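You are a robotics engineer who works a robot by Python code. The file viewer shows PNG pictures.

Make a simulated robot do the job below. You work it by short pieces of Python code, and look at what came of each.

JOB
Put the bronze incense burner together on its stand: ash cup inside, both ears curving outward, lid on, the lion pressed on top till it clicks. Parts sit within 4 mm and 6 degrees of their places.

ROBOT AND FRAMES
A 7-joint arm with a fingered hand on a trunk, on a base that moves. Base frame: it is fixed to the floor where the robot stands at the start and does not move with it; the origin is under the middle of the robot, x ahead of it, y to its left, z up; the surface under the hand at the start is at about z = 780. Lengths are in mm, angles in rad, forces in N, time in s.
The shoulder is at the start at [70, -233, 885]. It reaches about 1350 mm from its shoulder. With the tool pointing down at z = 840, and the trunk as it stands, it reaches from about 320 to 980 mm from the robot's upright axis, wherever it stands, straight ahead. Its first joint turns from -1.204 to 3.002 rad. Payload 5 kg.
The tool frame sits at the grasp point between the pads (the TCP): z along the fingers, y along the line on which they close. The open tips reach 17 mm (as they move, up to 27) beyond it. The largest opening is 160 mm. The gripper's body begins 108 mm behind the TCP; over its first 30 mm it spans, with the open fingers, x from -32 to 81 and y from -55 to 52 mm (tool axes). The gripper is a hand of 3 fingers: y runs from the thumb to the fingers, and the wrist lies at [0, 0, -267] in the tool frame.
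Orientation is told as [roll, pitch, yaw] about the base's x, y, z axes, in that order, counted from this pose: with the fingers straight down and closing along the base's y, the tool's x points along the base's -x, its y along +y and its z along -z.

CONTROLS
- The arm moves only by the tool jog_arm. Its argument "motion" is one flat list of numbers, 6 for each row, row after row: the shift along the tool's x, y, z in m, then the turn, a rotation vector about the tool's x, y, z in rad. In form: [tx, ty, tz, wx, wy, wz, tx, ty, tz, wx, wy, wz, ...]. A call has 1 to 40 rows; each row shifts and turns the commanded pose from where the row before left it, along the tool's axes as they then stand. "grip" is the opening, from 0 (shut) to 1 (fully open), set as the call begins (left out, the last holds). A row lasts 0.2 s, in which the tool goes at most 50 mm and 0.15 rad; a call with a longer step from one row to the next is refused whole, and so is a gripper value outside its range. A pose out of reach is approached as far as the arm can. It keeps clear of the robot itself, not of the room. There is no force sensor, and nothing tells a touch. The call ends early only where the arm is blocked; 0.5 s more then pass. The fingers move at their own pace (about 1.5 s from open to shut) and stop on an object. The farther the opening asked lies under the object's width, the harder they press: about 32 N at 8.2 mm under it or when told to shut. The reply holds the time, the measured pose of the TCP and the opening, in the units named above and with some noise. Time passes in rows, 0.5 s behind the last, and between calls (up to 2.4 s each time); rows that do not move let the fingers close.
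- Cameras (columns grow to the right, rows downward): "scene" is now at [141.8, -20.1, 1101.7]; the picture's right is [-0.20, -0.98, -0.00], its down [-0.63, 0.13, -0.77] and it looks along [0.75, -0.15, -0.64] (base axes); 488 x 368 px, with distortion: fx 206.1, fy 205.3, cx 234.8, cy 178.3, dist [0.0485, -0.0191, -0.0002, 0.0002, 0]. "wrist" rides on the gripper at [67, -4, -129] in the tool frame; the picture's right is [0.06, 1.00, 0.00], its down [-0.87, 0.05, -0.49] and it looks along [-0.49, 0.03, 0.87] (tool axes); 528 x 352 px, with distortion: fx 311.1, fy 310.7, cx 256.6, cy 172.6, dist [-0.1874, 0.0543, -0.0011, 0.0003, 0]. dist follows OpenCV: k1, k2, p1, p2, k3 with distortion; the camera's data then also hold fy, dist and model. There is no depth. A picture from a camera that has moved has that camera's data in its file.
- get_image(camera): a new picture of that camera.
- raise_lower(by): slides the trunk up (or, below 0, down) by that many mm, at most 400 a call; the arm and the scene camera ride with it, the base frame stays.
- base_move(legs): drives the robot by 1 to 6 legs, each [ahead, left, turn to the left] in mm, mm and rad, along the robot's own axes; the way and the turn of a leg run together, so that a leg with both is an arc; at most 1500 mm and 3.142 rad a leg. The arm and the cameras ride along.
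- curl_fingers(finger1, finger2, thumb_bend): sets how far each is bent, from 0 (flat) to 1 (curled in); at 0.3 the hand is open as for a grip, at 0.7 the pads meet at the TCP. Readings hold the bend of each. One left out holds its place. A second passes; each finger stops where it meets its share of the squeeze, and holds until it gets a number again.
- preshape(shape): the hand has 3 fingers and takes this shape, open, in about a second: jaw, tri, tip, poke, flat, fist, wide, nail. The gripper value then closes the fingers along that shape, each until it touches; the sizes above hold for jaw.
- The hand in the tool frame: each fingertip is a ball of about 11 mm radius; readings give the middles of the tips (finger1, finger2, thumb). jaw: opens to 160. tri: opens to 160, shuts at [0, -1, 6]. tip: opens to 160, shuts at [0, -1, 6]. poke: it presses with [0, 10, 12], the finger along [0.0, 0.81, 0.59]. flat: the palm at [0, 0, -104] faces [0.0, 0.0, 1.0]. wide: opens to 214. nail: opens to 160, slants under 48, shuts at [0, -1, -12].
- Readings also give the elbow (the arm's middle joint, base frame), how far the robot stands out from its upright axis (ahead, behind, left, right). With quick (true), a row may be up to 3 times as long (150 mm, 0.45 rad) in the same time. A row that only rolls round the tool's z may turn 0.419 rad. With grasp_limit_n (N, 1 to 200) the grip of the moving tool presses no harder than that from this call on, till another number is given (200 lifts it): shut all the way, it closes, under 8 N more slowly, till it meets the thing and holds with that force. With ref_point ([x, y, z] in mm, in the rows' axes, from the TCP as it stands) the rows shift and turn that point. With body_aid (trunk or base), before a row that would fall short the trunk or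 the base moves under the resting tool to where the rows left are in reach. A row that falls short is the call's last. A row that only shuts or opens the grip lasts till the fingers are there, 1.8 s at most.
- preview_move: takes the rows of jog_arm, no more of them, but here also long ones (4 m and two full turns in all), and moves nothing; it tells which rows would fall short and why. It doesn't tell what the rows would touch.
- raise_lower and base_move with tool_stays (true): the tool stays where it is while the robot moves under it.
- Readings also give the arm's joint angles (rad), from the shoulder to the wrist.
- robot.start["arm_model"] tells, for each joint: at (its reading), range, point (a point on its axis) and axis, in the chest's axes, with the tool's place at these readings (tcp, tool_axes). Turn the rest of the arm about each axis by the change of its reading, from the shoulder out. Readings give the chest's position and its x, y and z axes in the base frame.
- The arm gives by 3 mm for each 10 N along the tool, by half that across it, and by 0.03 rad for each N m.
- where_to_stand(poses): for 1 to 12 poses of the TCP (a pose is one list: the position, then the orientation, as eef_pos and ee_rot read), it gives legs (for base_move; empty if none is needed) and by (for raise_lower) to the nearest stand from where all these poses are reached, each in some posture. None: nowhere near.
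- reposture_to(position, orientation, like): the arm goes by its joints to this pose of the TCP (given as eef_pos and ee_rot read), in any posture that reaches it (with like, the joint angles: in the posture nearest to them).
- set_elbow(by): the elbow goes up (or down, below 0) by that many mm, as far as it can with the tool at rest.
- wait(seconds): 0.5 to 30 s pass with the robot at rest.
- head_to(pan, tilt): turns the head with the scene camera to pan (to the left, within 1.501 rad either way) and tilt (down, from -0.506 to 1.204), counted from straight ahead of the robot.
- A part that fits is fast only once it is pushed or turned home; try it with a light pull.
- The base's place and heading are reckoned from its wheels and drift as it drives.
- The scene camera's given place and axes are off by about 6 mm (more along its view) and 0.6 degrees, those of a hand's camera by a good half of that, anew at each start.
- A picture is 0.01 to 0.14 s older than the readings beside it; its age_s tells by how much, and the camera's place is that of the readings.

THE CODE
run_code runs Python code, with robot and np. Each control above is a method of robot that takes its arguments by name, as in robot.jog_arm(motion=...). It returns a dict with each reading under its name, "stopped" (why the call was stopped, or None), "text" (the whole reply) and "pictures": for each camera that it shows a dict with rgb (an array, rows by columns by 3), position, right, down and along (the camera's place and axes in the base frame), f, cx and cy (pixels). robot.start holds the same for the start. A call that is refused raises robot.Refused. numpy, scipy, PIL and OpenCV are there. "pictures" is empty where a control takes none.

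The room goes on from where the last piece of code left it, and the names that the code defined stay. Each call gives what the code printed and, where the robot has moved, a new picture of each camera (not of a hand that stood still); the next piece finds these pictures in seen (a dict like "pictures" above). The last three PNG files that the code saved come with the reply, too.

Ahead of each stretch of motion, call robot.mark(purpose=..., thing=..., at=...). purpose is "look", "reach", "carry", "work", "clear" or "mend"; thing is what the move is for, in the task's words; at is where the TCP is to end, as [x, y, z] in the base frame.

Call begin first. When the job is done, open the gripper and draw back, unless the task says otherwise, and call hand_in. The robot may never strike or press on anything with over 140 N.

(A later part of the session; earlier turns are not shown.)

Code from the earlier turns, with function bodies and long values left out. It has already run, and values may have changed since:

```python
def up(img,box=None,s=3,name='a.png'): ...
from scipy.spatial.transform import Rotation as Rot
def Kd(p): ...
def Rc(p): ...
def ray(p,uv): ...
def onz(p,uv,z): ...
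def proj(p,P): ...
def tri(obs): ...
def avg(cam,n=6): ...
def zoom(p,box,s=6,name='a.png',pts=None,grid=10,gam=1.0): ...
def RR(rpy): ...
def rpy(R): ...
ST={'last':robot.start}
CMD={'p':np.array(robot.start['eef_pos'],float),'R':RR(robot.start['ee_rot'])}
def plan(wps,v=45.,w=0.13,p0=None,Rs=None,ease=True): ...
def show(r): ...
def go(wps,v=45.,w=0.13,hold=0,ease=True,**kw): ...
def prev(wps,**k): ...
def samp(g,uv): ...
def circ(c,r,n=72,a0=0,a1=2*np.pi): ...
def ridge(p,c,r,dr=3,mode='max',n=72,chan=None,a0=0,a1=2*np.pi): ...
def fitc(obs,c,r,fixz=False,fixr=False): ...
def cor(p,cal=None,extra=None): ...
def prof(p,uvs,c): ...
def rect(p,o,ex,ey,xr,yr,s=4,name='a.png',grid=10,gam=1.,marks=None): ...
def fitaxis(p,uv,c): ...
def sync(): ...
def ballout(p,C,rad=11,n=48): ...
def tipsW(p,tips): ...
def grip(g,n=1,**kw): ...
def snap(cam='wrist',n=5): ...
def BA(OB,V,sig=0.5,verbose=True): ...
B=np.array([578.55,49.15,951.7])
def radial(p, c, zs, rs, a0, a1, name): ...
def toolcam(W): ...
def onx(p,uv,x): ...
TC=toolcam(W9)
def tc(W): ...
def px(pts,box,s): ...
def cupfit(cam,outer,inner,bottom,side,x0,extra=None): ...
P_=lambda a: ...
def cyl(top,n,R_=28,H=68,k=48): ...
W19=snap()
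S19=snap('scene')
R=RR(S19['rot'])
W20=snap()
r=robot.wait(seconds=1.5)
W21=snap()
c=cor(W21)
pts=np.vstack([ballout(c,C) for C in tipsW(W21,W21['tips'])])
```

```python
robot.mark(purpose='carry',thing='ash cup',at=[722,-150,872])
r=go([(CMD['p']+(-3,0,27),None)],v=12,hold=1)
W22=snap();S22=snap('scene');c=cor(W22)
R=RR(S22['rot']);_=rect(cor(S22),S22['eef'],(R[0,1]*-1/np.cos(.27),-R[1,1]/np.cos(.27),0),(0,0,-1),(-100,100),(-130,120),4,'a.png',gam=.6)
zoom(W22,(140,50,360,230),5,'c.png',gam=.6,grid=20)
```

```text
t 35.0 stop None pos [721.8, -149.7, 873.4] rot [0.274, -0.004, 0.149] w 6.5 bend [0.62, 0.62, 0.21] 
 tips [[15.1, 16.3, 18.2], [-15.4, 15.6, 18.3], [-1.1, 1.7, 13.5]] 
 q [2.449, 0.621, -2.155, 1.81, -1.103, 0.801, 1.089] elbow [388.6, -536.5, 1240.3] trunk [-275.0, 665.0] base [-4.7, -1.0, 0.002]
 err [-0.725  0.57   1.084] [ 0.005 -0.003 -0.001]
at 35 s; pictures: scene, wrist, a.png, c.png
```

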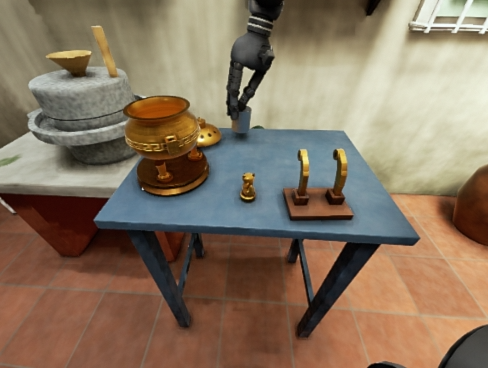

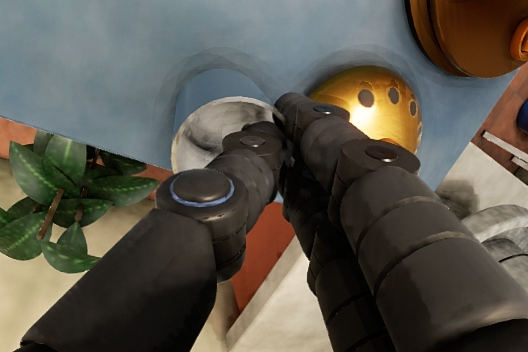

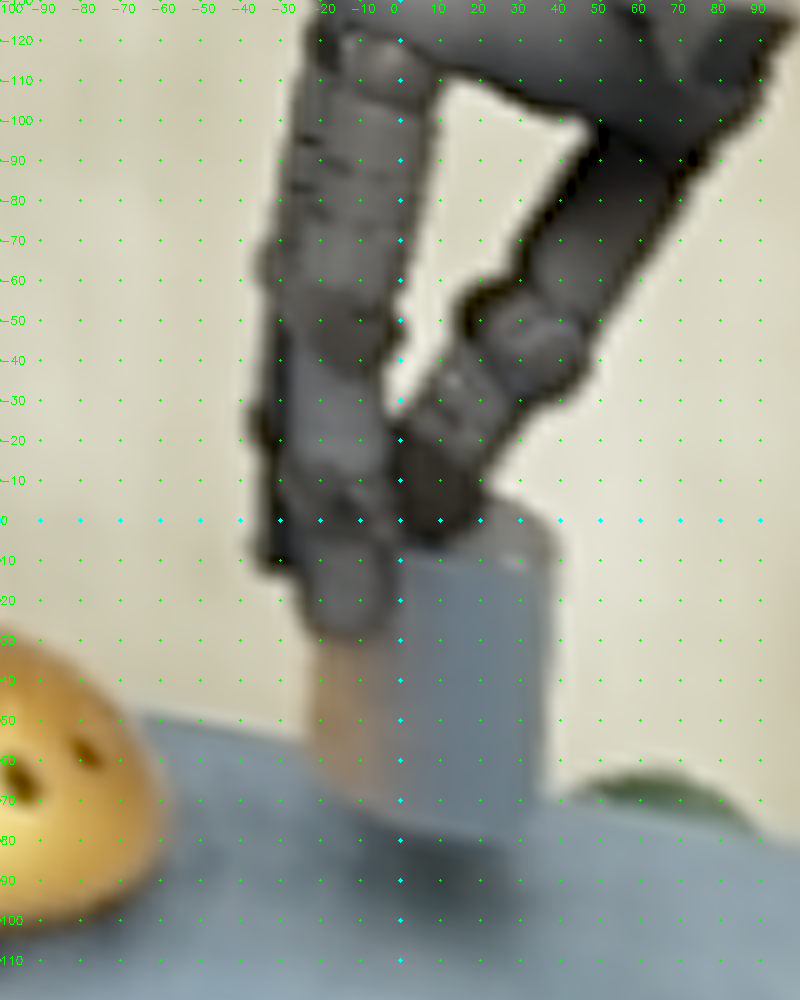

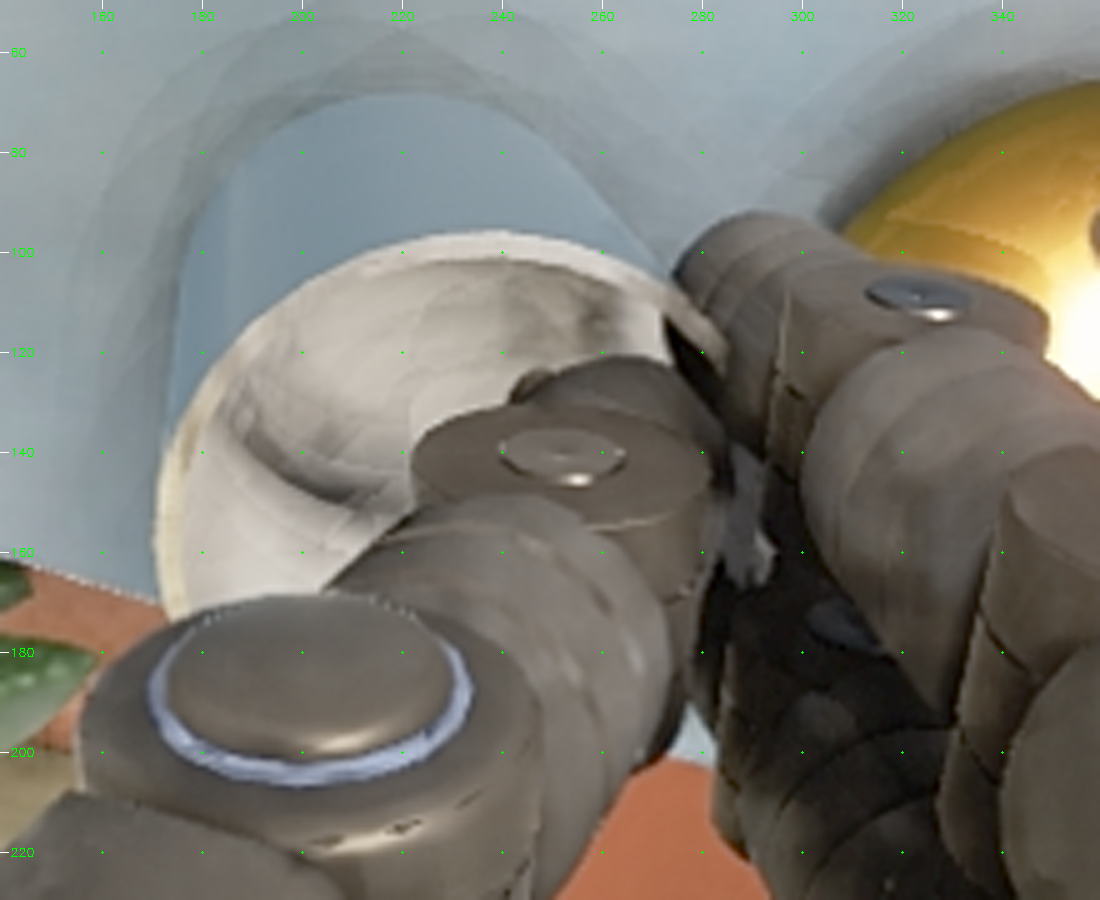

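```python
bx=(140,50);P_=lambda a:px(a,bx,5)
top,n,res=cupfit(TC,P_([(490,230),(420,238),(350,260),(280,300),(220,358),(178,425),(156,500),(154,560),(163,605),(560,237),(620,257),(660,280)]),P_([(490,259),(420,265),(350,287),(285,328),(200,450),(183,520),(183,590),(560,268),(620,290)]),P_([(410,94),(350,103),(290,132),(235,178),(195,235),(470,102),(520,125)]),P_([(176,310),(166,400),(590,195),(650,258)]),np.array([0,-8,-3,0,-.25,1.]))
print(top,n,res,np.degrees(np.arctan2(n[1],n[2])))
R=RR(W22['rot']);tw=W22['eef']+R@top;nw=R@n;print(tw,nw,'bottom',tw+68*nw,'lowest',(tw+68*nw)[2]-28*np.hypot(nw[0],nw[1]))
for t in W22['tips']:
    d=np.array(t)-top;print('depth',d@n,'radius',np.linalg.norm(d-(d@n)*n))
zoom(W22,(140,50,360,230),5,'c.png',pts=proj(TC,cyl(top,n)),gam=.6,grid=20)
zoom(S22,(215,95,265,145),16,'a.png',pts=proj(cor(S22),cyl(tw,nw)),gam=.8)
```

```text
[  0.129 -11.157  -4.313] [-0.031 -0.196  0.98 ] 0.16253763616945027 -11.299104306704937
[ 723.436 -161.496  874.533] [ 0.023  0.081 -0.996] bottom [ 725.031 -155.984  806.775] lowest 804.4126787650409
depth 16.22135906168733 radius 34.953435576013185
depth 17.409272865949553 radius 34.13723285892166
depth 14.979984468853852 radius 16.115939950409864
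at 35 s; pictures: c.png, a.png
```

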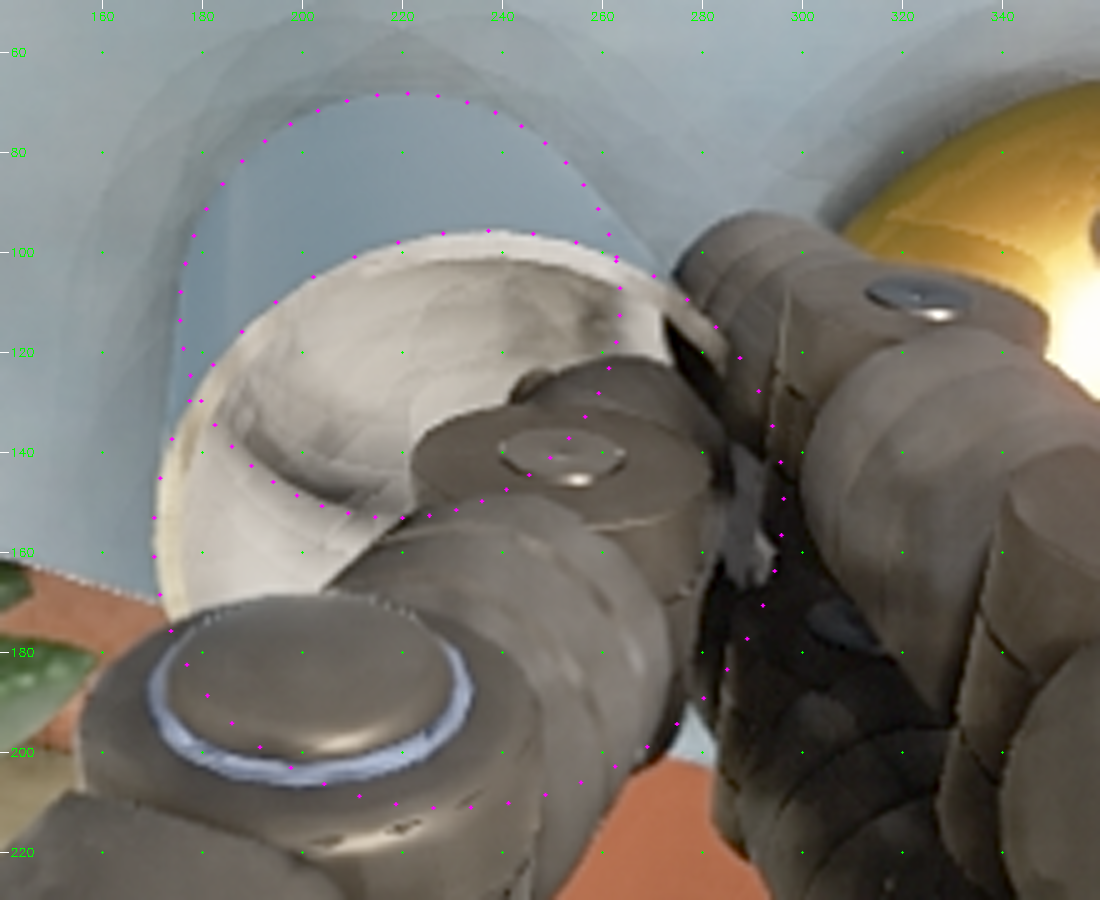

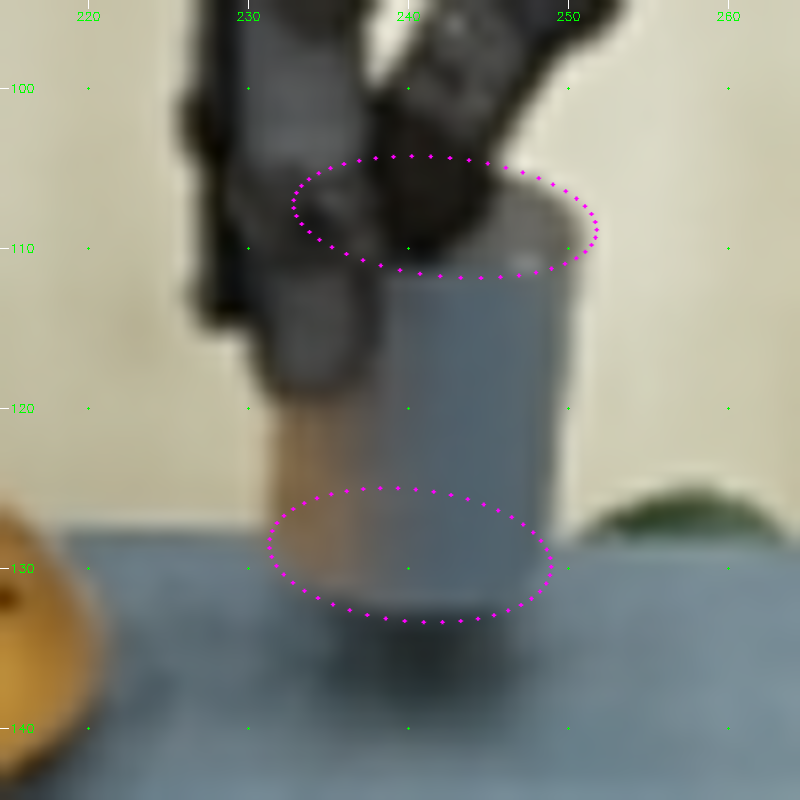

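```python
cT=np.array([0,-10.9,-4.1]);cn=np.array([-.027,-.203,.979]);cn/=np.linalg.norm(cn)
def align(R,nT,target=(0,0,-1)):
    a=R@nT;ax=np.cross(a,target);ang=np.arcsin(np.linalg.norm(ax));return Rot.from_rotvec(ax/np.linalg.norm(ax)*ang).as_matrix()@R
Rp=align(CMD['R'],cn);print(rpy(Rp))
ps=np.array([B[0],B[1],927.7])-Rp@cT;print(ps)
robot.mark(purpose='carry',thing='ash cup',at=[float(x) for x in ps+(0,0,100)])
r=go([((705,-125,975),Rp),((665,-60,1035),None),(ps+(12,-18,114),None),(ps+(0,0,102),None)],v=32,hold=1)
W23=snap();S23=snap('scene');c=cor(W23)
R=RR(W23['rot']);tw=W23['eef']+R@cT;nw=R@cn;print(tw,nw,tw+68*nw)
zoom(W23,(100,20,400,260),4,'c.png',pts=np.vstack([proj(TC,cyl(top,n)),proj(c,circ(B,56.3))]),gam=.7,grid=20)
zoom(S23,(115,45,200,125),12,'a.png',pts=np.vstack([proj(cor(S23),cyl(tw,nw)),proj(cor(S23),circ(B,64.7))]),gam=.8)
```

```text
[0.204 0.027 0.149]
[576.793  60.521 925.899]
t 38.1 stop None pos [577.1, 62.4, 1029.2] rot [0.203, 0.029, 0.146] w 6.5 bend [0.63, 0.62, 0.21] 
 tips [[15.5, 15.3, 18.0], [-15.4, 15.6, 18.3], [0.2, 1.1, 13.4]] 
 q [2.564, 0.37, -1.829, 1.803, -1.19, 0.995, 1.456] elbow [374.0, -403.1, 1328.6] trunk [-275.0, 665.0] base [-4.7, -1.0, 0.002]
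 err [0.307 1.879 1.301] [-0.002  0.002 -0.003]
[ 578.826   51.027 1031.018] [-0.002 -0.002 -1.   ] [578.705  50.909 963.018]
at 38 s; pictures: scene, wrist, c.png, a.png
```

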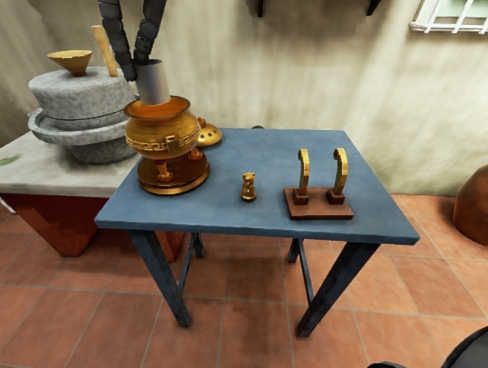

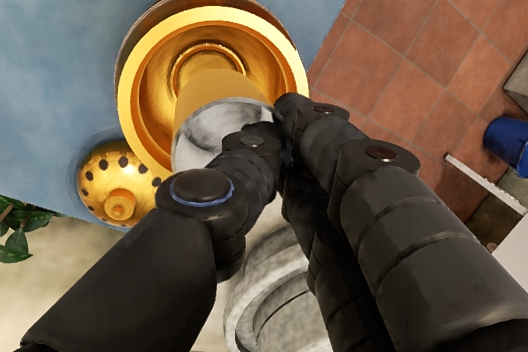

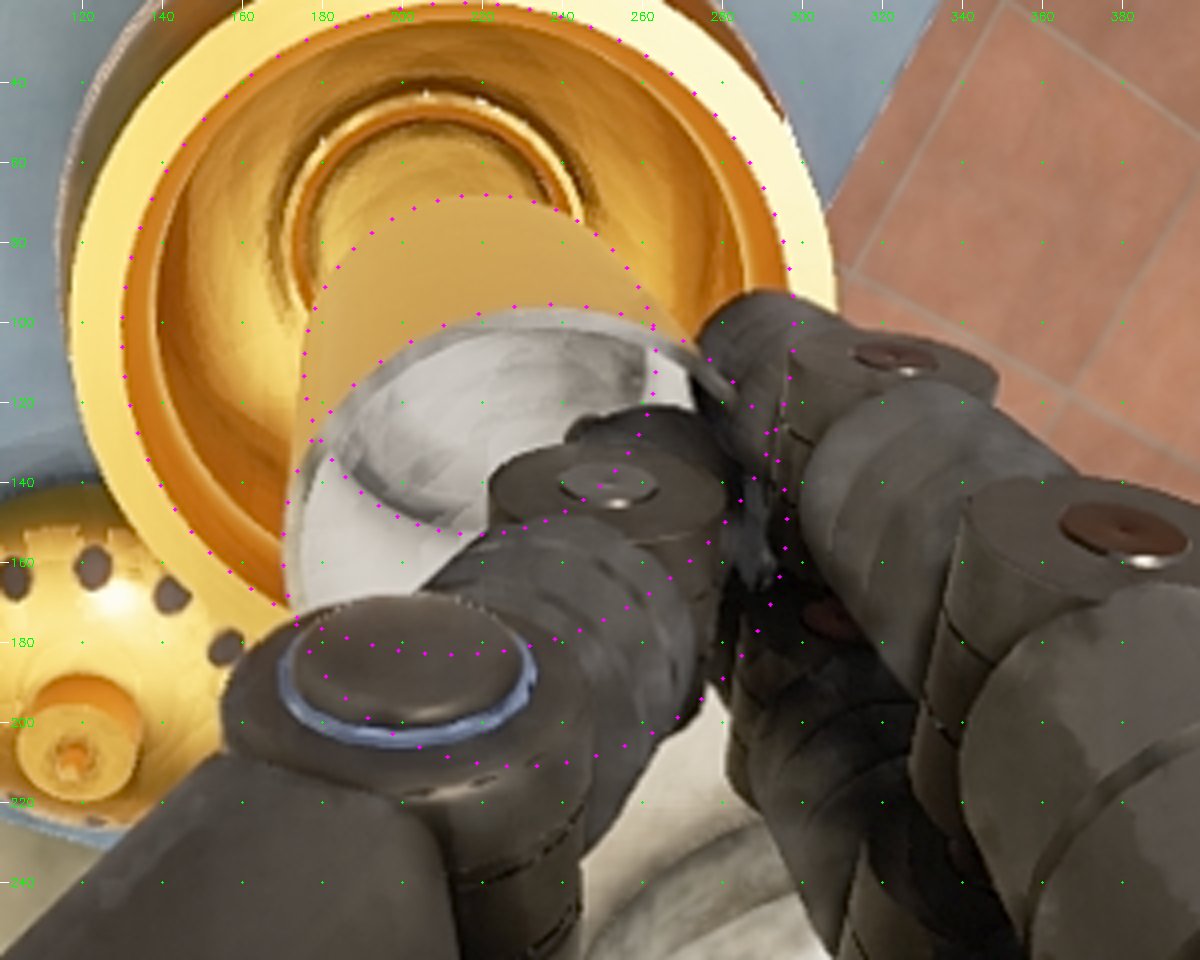

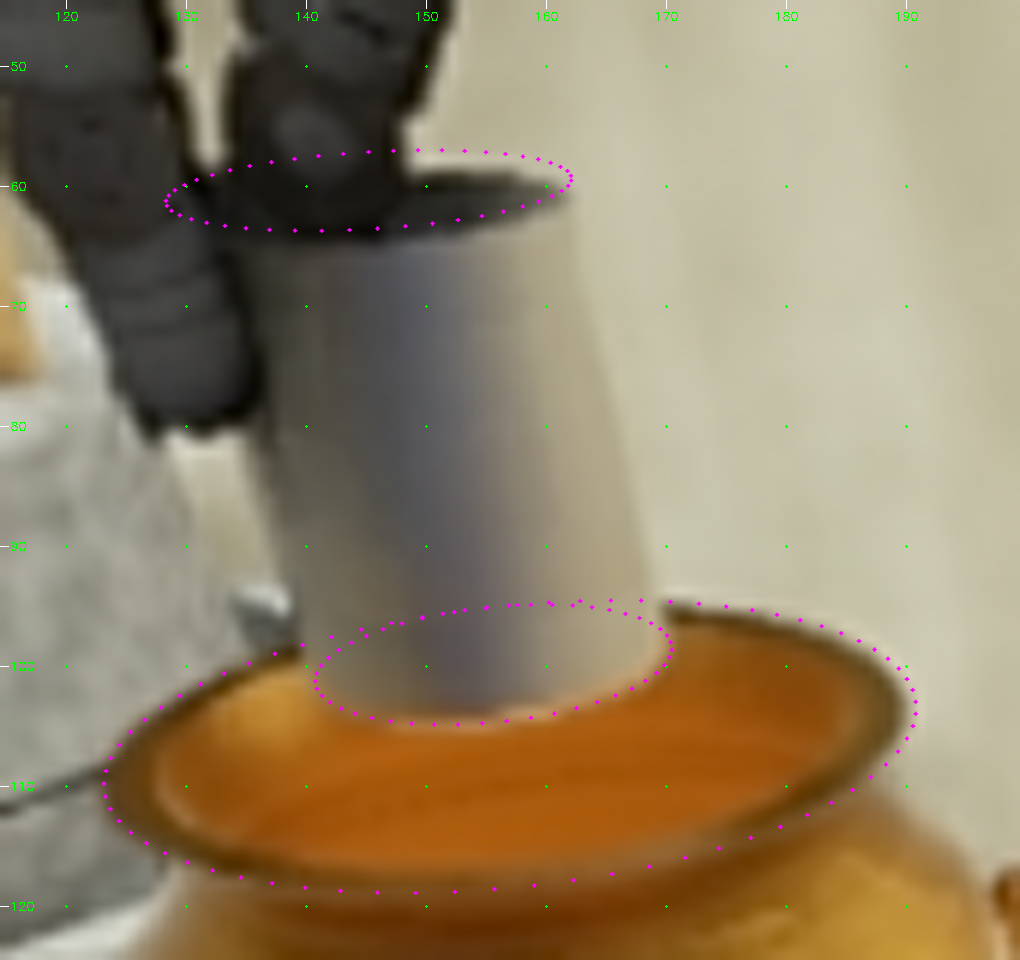

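```python
robot.mark(purpose='carry',thing='ash cup',at=[577,60,926])
p0=CMD['p'].copy()
r=go([(p0+(-0.2,-2.3,-25),None),(p0+(-0.2,-2.3,-92),None)],v=20,hold=1)
W24=snap();S24=snap('scene');c=cor(W24)
R=RR(W24['rot']);tw=W24['eef']+R@cT;nw=R@cn;print(tw,nw,tw+68*nw)
e=ridge(c,B,56.3,3,'up',chan=(0,1,0),a0=1.9,a1=4.9);print('rim',fitc([(c,e)],B,56.3,fixr=True))
zoom(W24,(130,30,330,200),6,'c.png',pts=np.vstack([proj(TC,cyl(top,n)),proj(c,circ((B[0],B[1],866),32.8))]),gam=.9,grid=20)
zoom(S24,(115,55,200,135),12,'a.png',gam=.8)
```

```text
t 39.7 stop None pos [577.0, 59.5, 937.4] rot [0.203, 0.03, 0.146] w 6.4 bend [0.63, 0.62, 0.21] 
 tips [[15.5, 15.3, 18.0], [-15.4, 15.6, 18.3], [0.2, 1.1, 13.4]] 
 q [2.454, 0.41, -1.817, 1.941, -1.107, 0.843, 1.569] elbow [411.9, -425.2, 1287.8] trunk [-275.0, 665.0] base [-4.7, -1.0, 0.002]
 err [0.407 1.279 1.501] [-0.002  0.003 -0.003]
[578.727  48.128 939.217] [-0.003 -0.002 -1.   ] [578.54   48.    871.218]
rim (array([578.962,  49.143, 952.434,  56.3  ]), np.float64(0.042346317127023525))
at 40 s; pictures: scene, wrist, c.png, a.png
```

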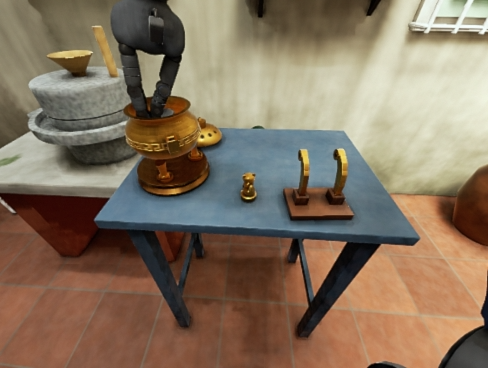

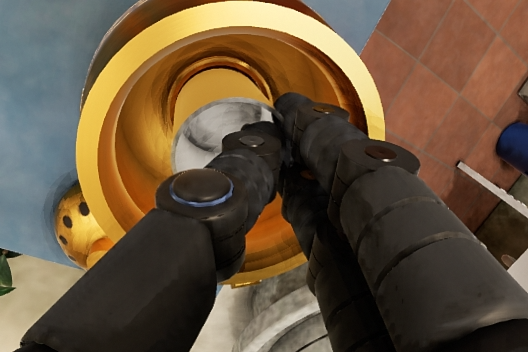

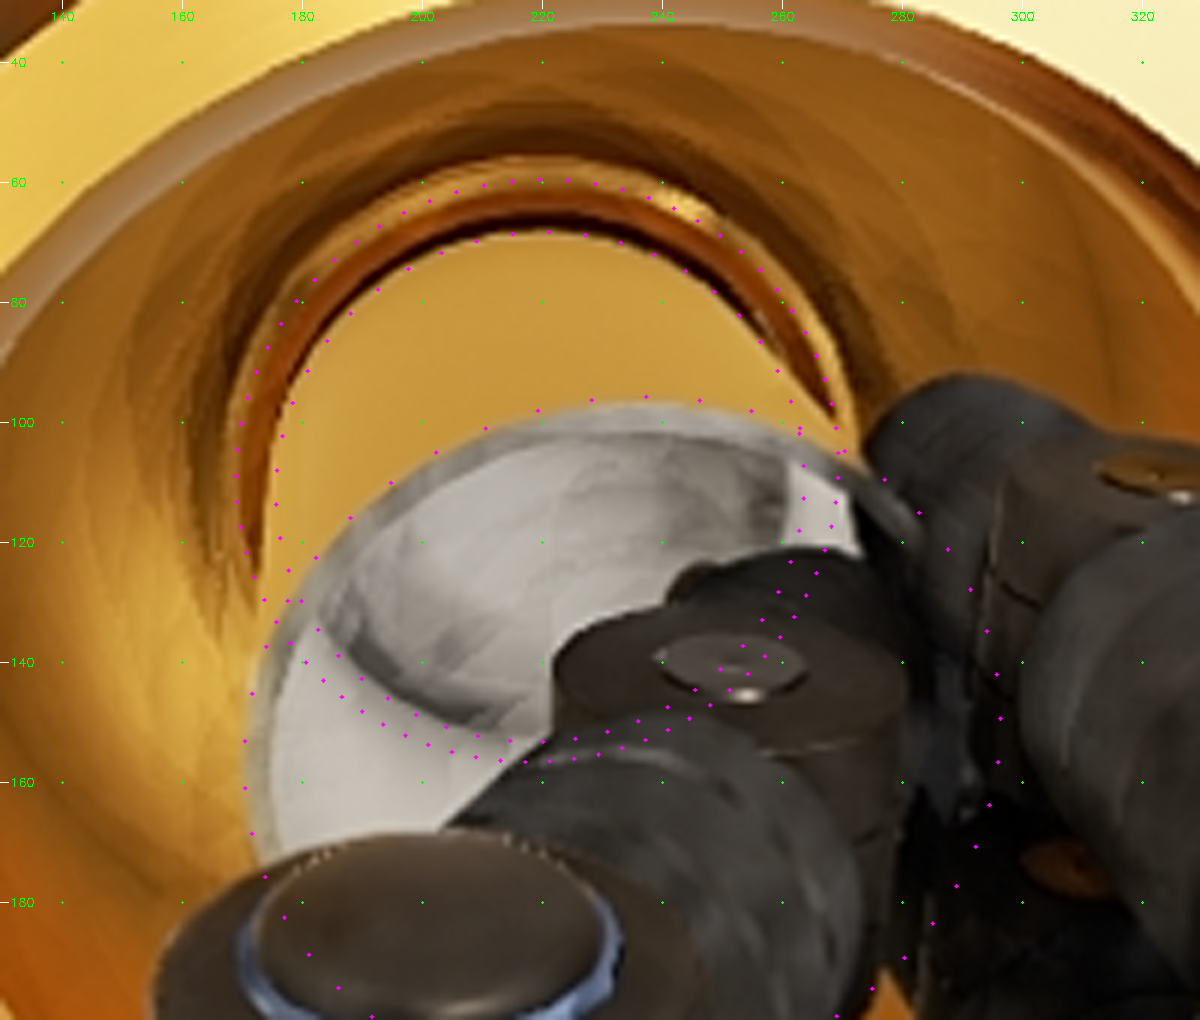

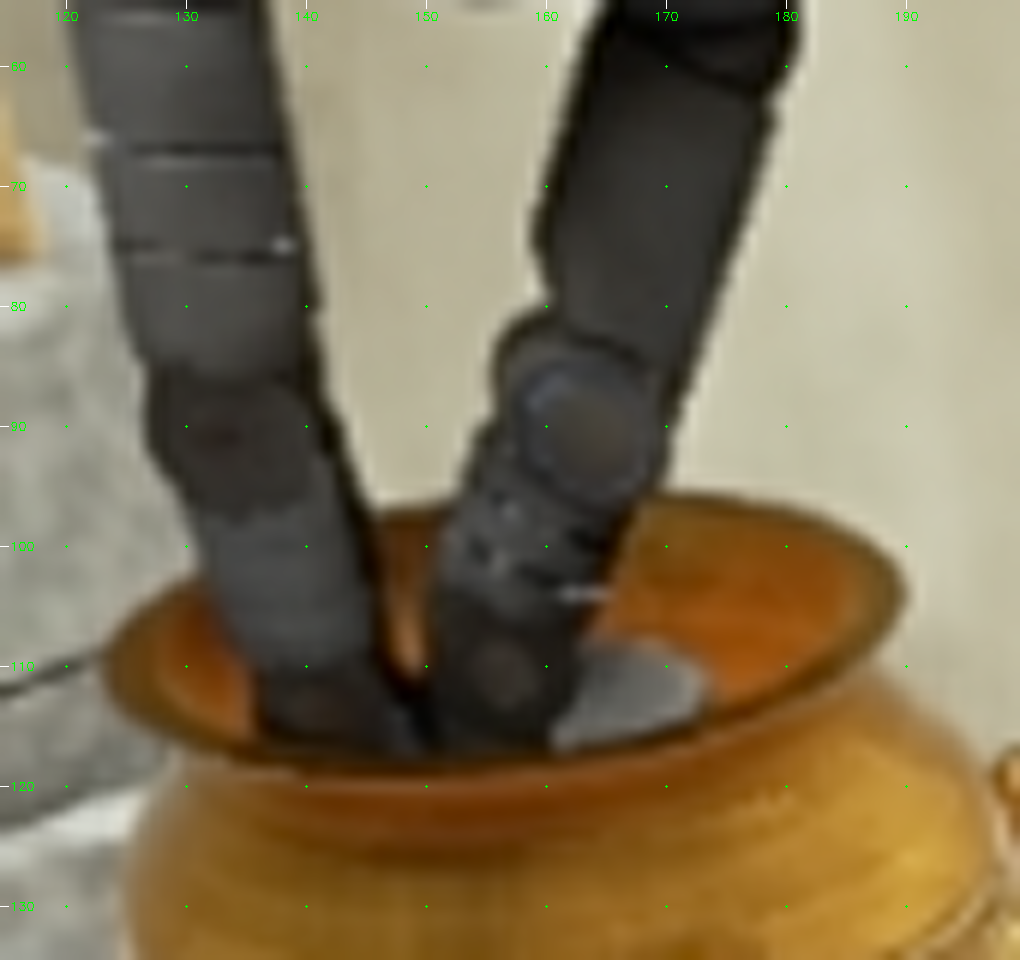

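```python
p0=CMD['p'].copy()
r=go([(p0+(0.3,1.3,-3),None),(p0+(0.3,1.3,-11.3),None)],v=4,hold=1)
W25=snap();c=cor(W25)
R=RR(W25['rot']);tw=W25['eef']+R@cT;nw=R@cn;print(tw,nw,tw+68*nw)
zoom(W25,(130,30,330,200),6,'a.png',pts=np.vstack([proj(TC,cyl(top,n)),proj(c,circ((B[0],B[1],866),32.8))]),gam=.9,grid=20)
robot.mark(purpose='clear',thing='ash cup',at=[577,61,926])
r=robot.jog_arm(motion=[0.]*18,grasp_limit_n=1);ST['last']=r;show(r)
W26=snap();c=cor(W26)
zoom(W26,(130,30,330,200),6,'c.png',pts=np.vstack([proj(TC,cyl(top,n)),proj(c,circ((B[0],B[1],866),32.8))]),gam=.9,grid=20)
```

```text
t 40.8 stop None pos [576.2, 60.8, 925.4] rot [0.206, 0.03, 0.146] w 6.4 bend [0.63, 0.62, 0.21] 
 tips [[15.5, 15.3, 18.0], [-15.4, 15.6, 18.3], [0.2, 1.1, 13.4]] 
 q [2.438, 0.412, -1.813, 1.955, -1.1, 0.822, 1.58] elbow [419.8, -422.9, 1282.9] trunk [-275.0, 665.0] base [-4.7, -1.0, 0.002]
 err [-0.693  1.279  0.801] [ 0.001  0.003 -0.003]
[577.927  49.422 927.183] [-0.003  0.001 -1.   ] [577.71   49.496 859.183]
t 41.6 stop None pos [576.1, 60.7, 925.6] rot [0.206, 0.03, 0.146] w 7.1 bend [0.62, 0.62, 0.19] 
 tips [[15.2, 15.8, 17.8], [-15.4, 15.6, 18.3], [0.2, 1.1, 13.4]] 
 q [2.438, 0.412, -1.813, 1.955, -1.1, 0.822, 1.58] elbow [419.8, -422.9, 1282.9] trunk [-275.0, 665.0] base [-4.7, -1.0, 0.002]
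at 42 s; pictures: scene, wrist, a.png, c.png
```

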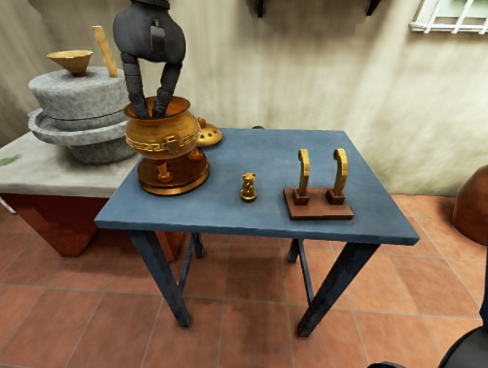

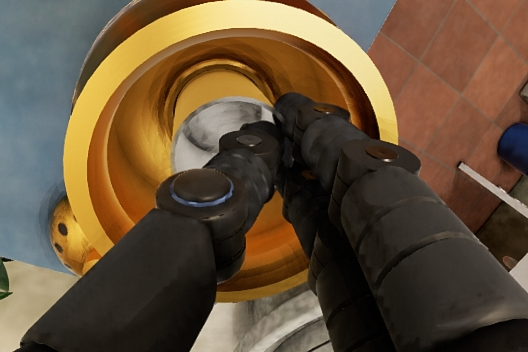

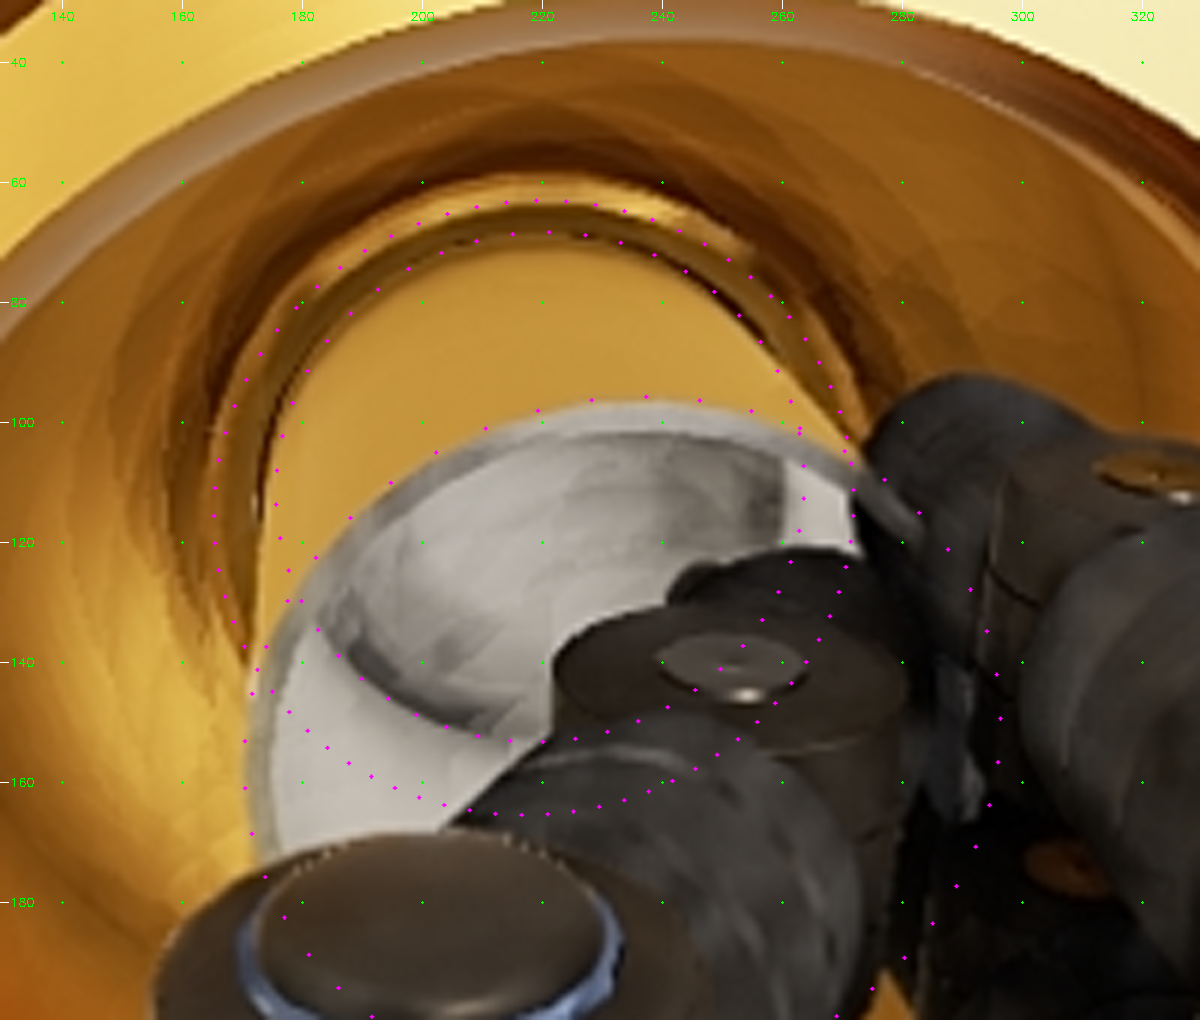

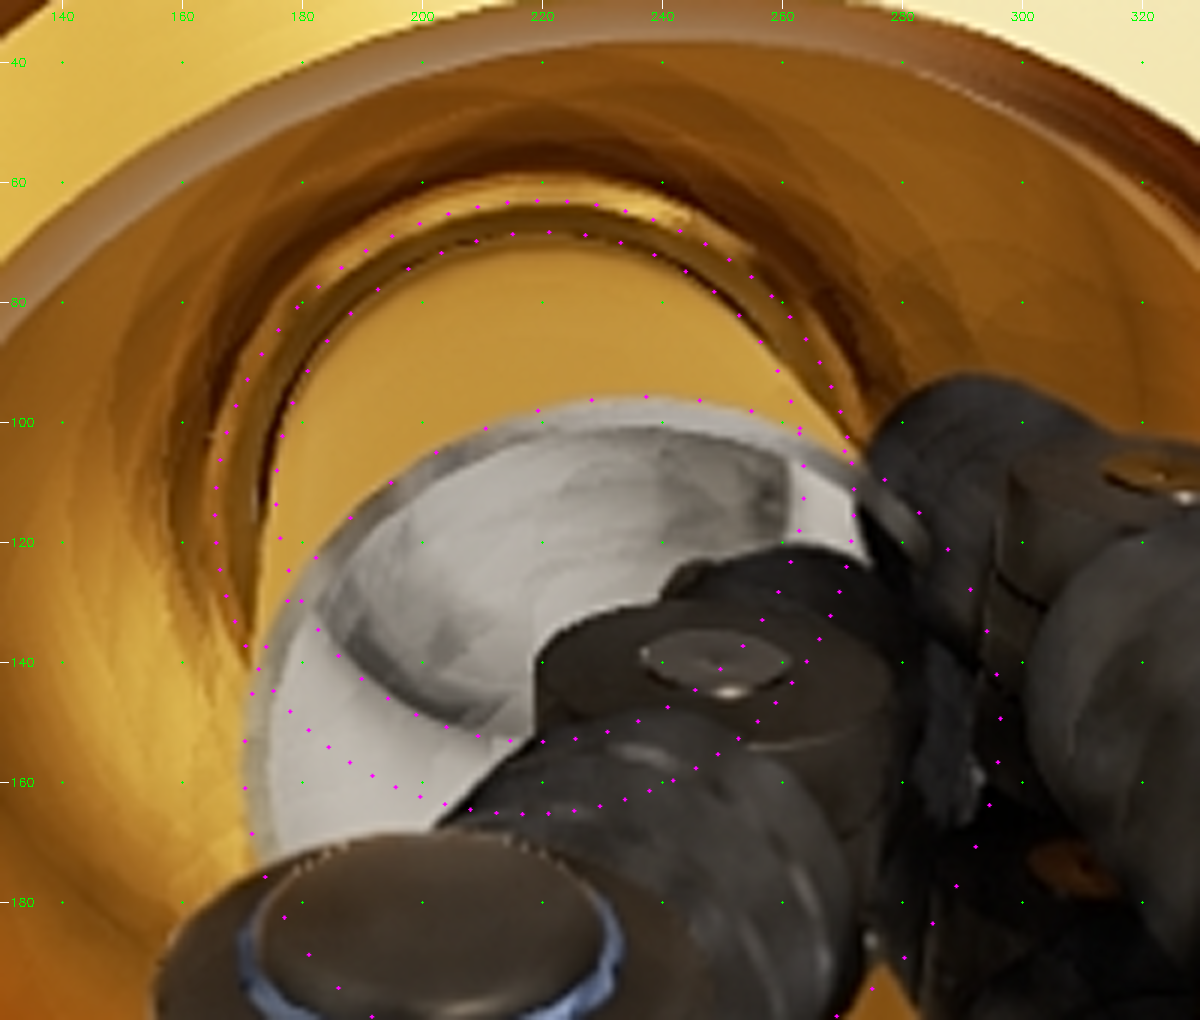

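```python
robot.mark(purpose='clear',thing='ash cup',at=[576,61,935])
r=go([(CMD['p']+(0,0,9.5),None)],v=2.5,hold=1,ease=False)
W27=snap();c=cor(W27)
zoom(W27,(130,30,330,200),6,'c.png',pts=np.vstack([proj(TC,cyl(top,n))[:48],proj(c,circ((B[0],B[1],866),32.8))]),gam=.9,grid=20)
zoom(W27,(130,30,330,200),6,'a.png',pts=np.vstack([proj(c,circ((B[0],B[1],926.5),28))]),gam=.9,grid=20)
```

```text
t 42.9 stop None pos [575.0, 59.2, 936.0] rot [0.206, 0.03, 0.146] w 7.6 bend [0.62, 0.62, 0.2] 
 tips [[15.2, 15.8, 17.8], [-15.4, 15.6, 18.3], [0.3, -1.2, 14.4]] 
 q [2.459, 0.408, -1.822, 1.944, -1.096, 0.843, 1.574] elbow [414.0, -418.7, 1292.7] trunk [-275.0, 665.0] base [-4.7, -1.0, 0.002]
 err [-1.893 -0.321  1.901] [ 0.001  0.003 -0.003]
at 43 s; pictures: scene, wrist, c.png, a.png
```

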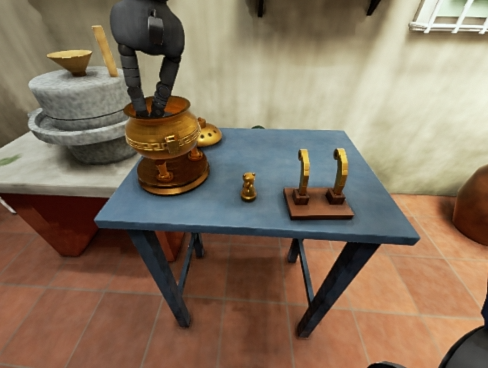

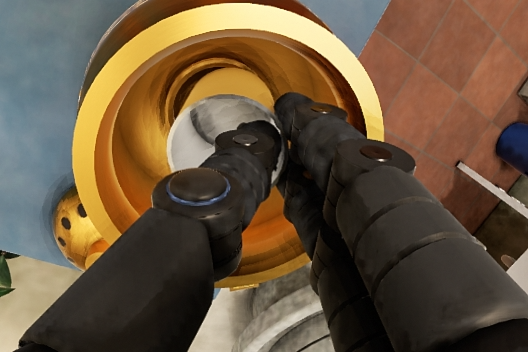

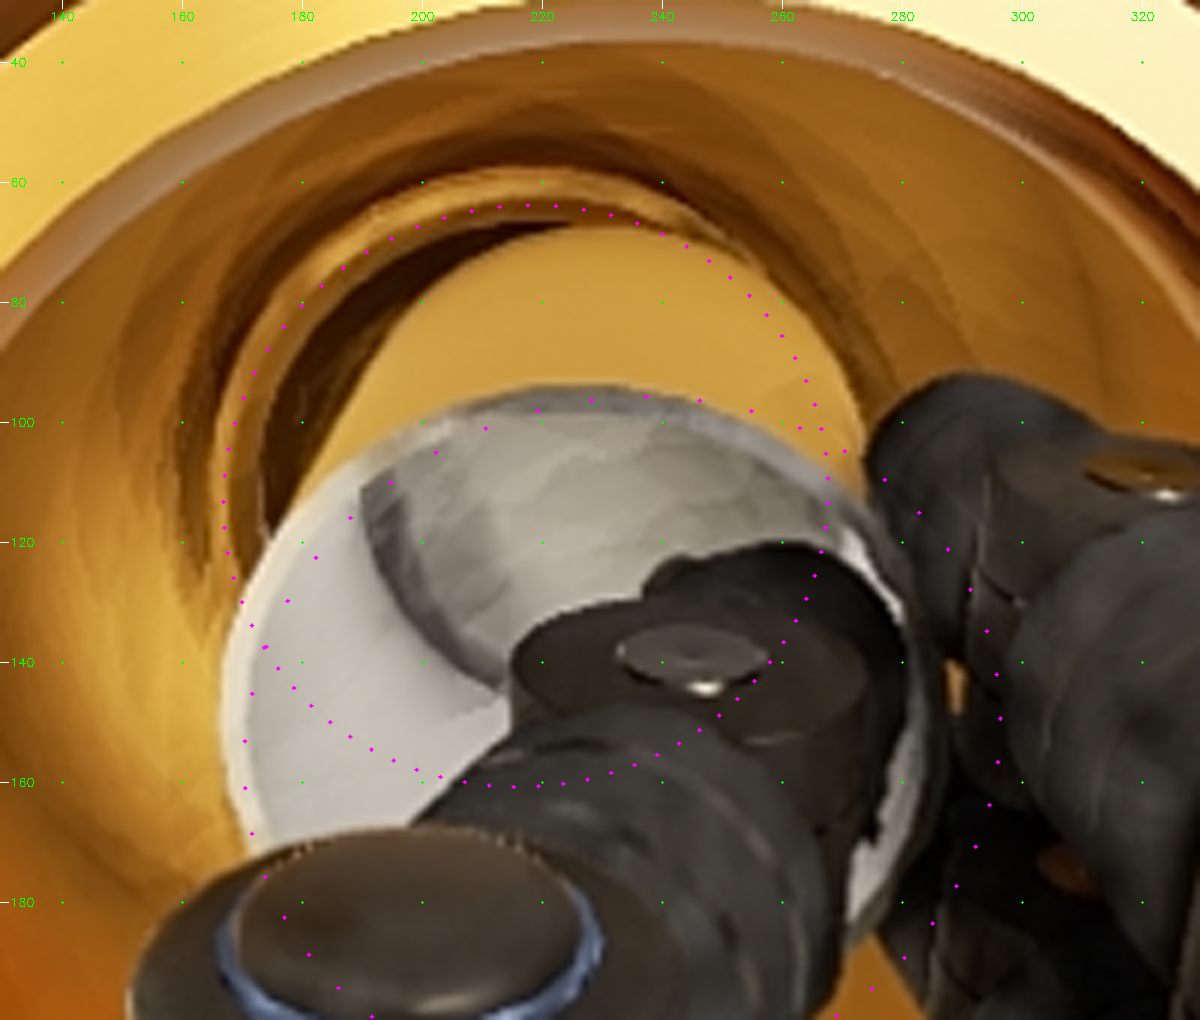

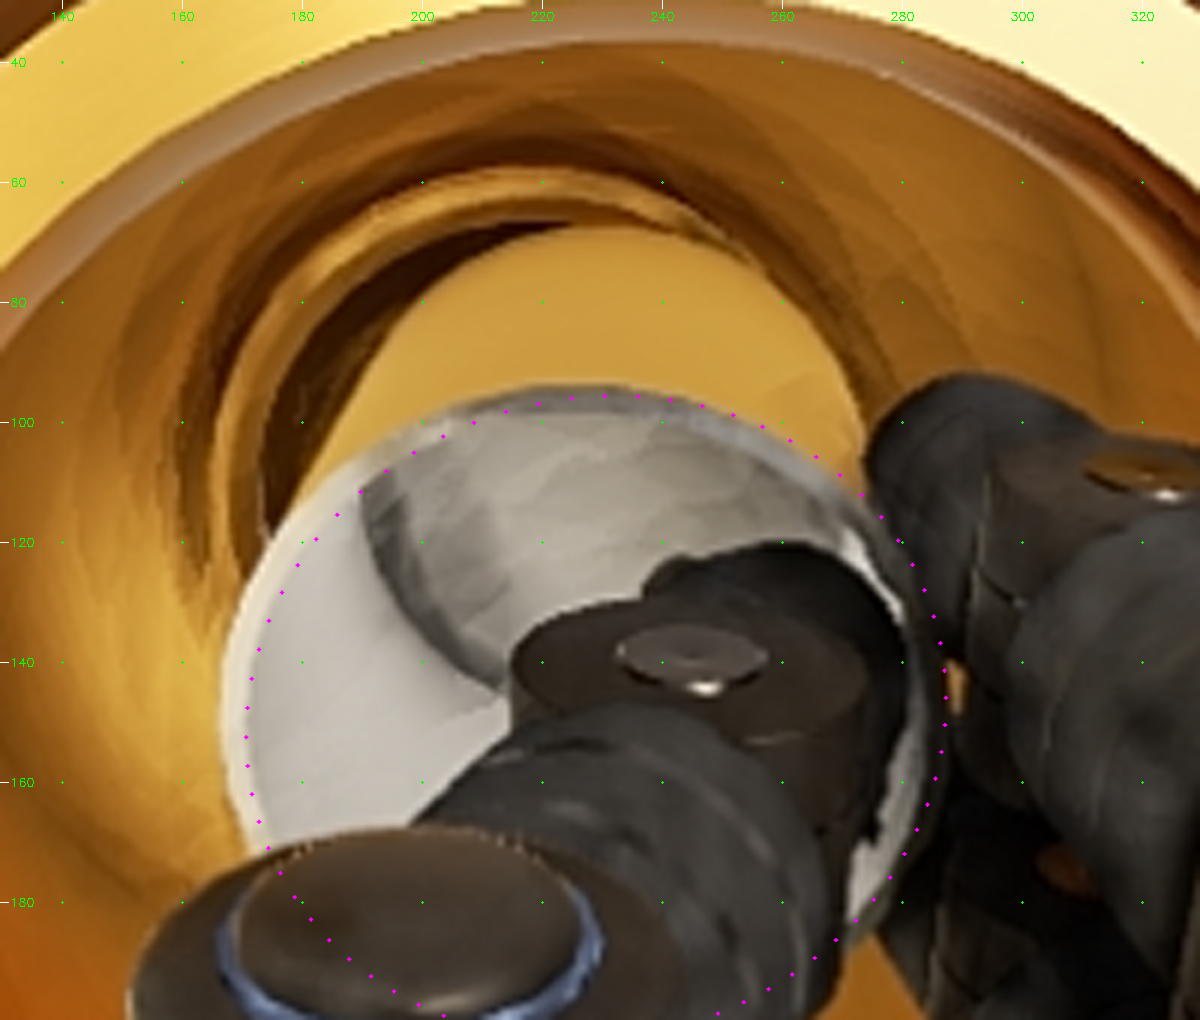

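```python
bx=(130,30);P_=lambda a:px(a,bx,6)
top2,n2,res=cupfit(TC,P_([(575,384),(480,398),(400,430),(320,485),(260,560),(228,650),(221,730),(232,810),(680,397),(770,432),(850,492),(900,560)]),P_([(575,413),(480,424),(400,458),(330,515),(275,590),(250,680),(250,770),(680,425),(770,465),(830,520)]),P_([(600,226),(520,238),(450,272),(400,318),(690,238),(760,272),(820,332),(858,410)]),P_([(350,405),(310,475)]),np.array([0,-12,3,0,-.05,1.]))
print(top2,n2,res,np.degrees(np.arctan2(n2[1],n2[2])))
R=RR(W27['rot']);tw=W27['eef']+R@top2;nw=R@n2;print(tw,nw,'bottom',tw+68*nw,'lowest',(tw+68*nw)[2]-28*np.hypot(nw[0],nw[1]))
for t in W27['tips']:
    d=np.array(t)-top2;print('depth',d@n2,'radius',np.linalg.norm(d-(d@n2)*n2))
e=ridge(c,B,56.3,3,'up',chan=(0,1,0),a0=1.9,a1=4.9);print('rim',fitc([(c,e)],B,56.3,fixr=True))
zoom(W27,(130,30,330,200),6,'c.png',pts=proj(TC,cyl(top2,n2)),gam=.9,grid=20)
```

```text
[ -0.59  -15.173   1.322] [-0.016 -0.043  0.999] 0.21012926803256637 -2.4646682316804585
[577.574  44.84  931.586] [-0.037  0.159 -0.987] bottom [575.082  55.625 864.493] lowest 859.9354348988195
depth 14.869048541116014 radius 35.48316297362501
depth 15.87957290306331 radius 34.67539705362843
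depth 12.448268790296407 radius 14.563446230564468
rim (array([577.427,  49.283, 951.834,  56.3  ]), np.float64(0.036550452893855834))
at 43 s; pictures: c.png
```

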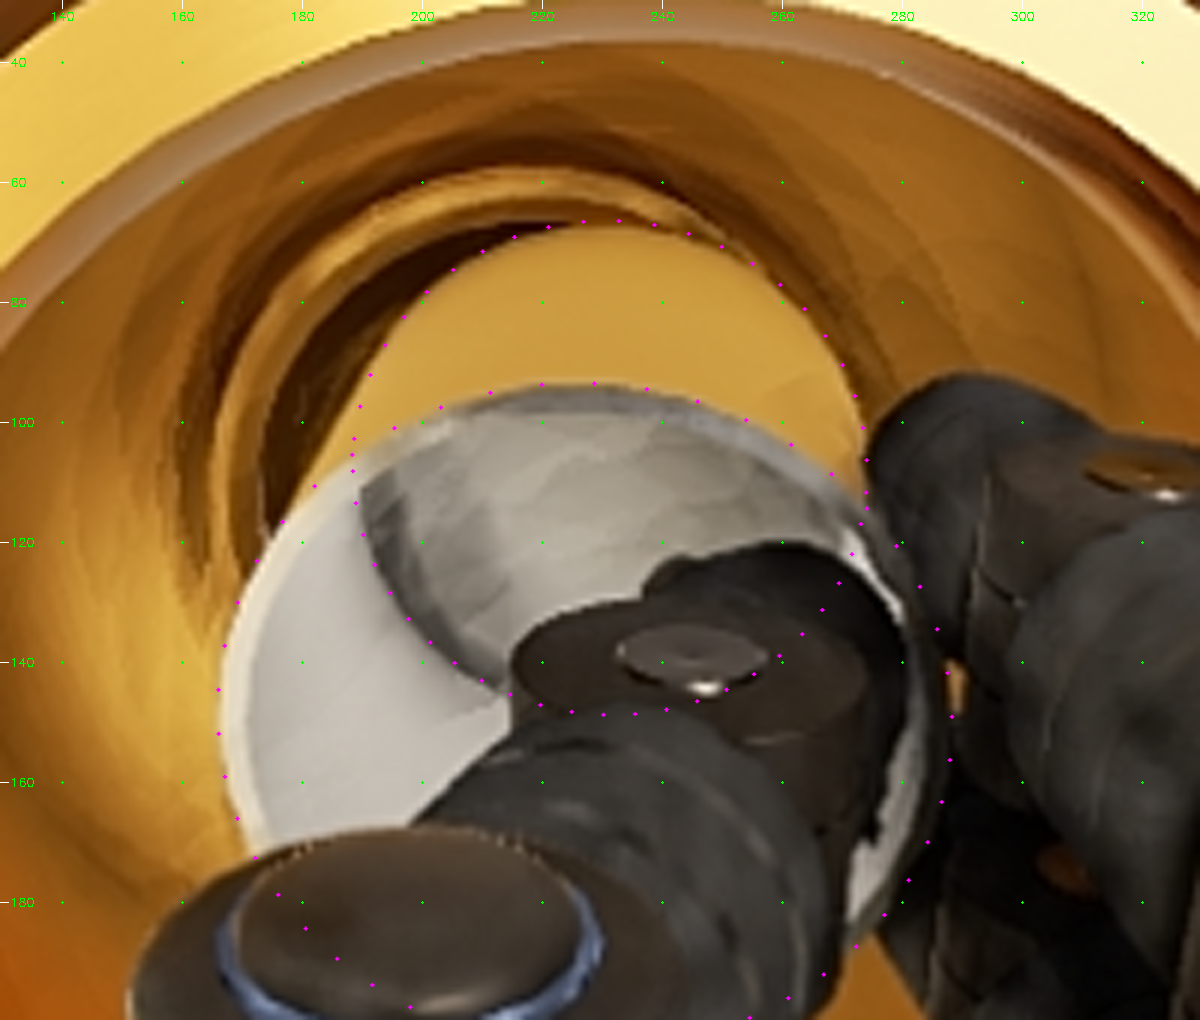

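```python
robot.mark(purpose='mend',thing='ash cup (bring it upright over its seat)',at=[576,60,936])
r=go([(CMD['p']+(1.0,0,0),None)],v=5,hold=3,ease=False,grasp_limit_n=10)
W28=snap();c=cor(W28)
zoom(W28,(130,30,330,200),6,'c.png',pts=np.vstack([proj(TC,cyl(top,n)),proj(c,circ((B[0],B[1],866),32.8))]),gam=.9,grid=20)
```

```text
t 43.8 stop None pos [576.1, 60.8, 935.9] rot [0.206, 0.03, 0.146] w 7.6 bend [0.62, 0.62, 0.21] 
 tips [[15.2, 15.8, 17.8], [-15.4, 15.6, 18.3], [0.3, -1.2, 14.4]] 
 q [2.457, 0.407, -1.822, 1.941, -1.096, 0.843, 1.573] elbow [410.4, -420.3, 1289.1] trunk [-275.0, 665.0] base [-4.7, -1.0, 0.002]
 err [-1.793  1.279  1.801] [ 0.001  0.003 -0.003]
at 44 s; pictures: scene, wrist, c.png
```

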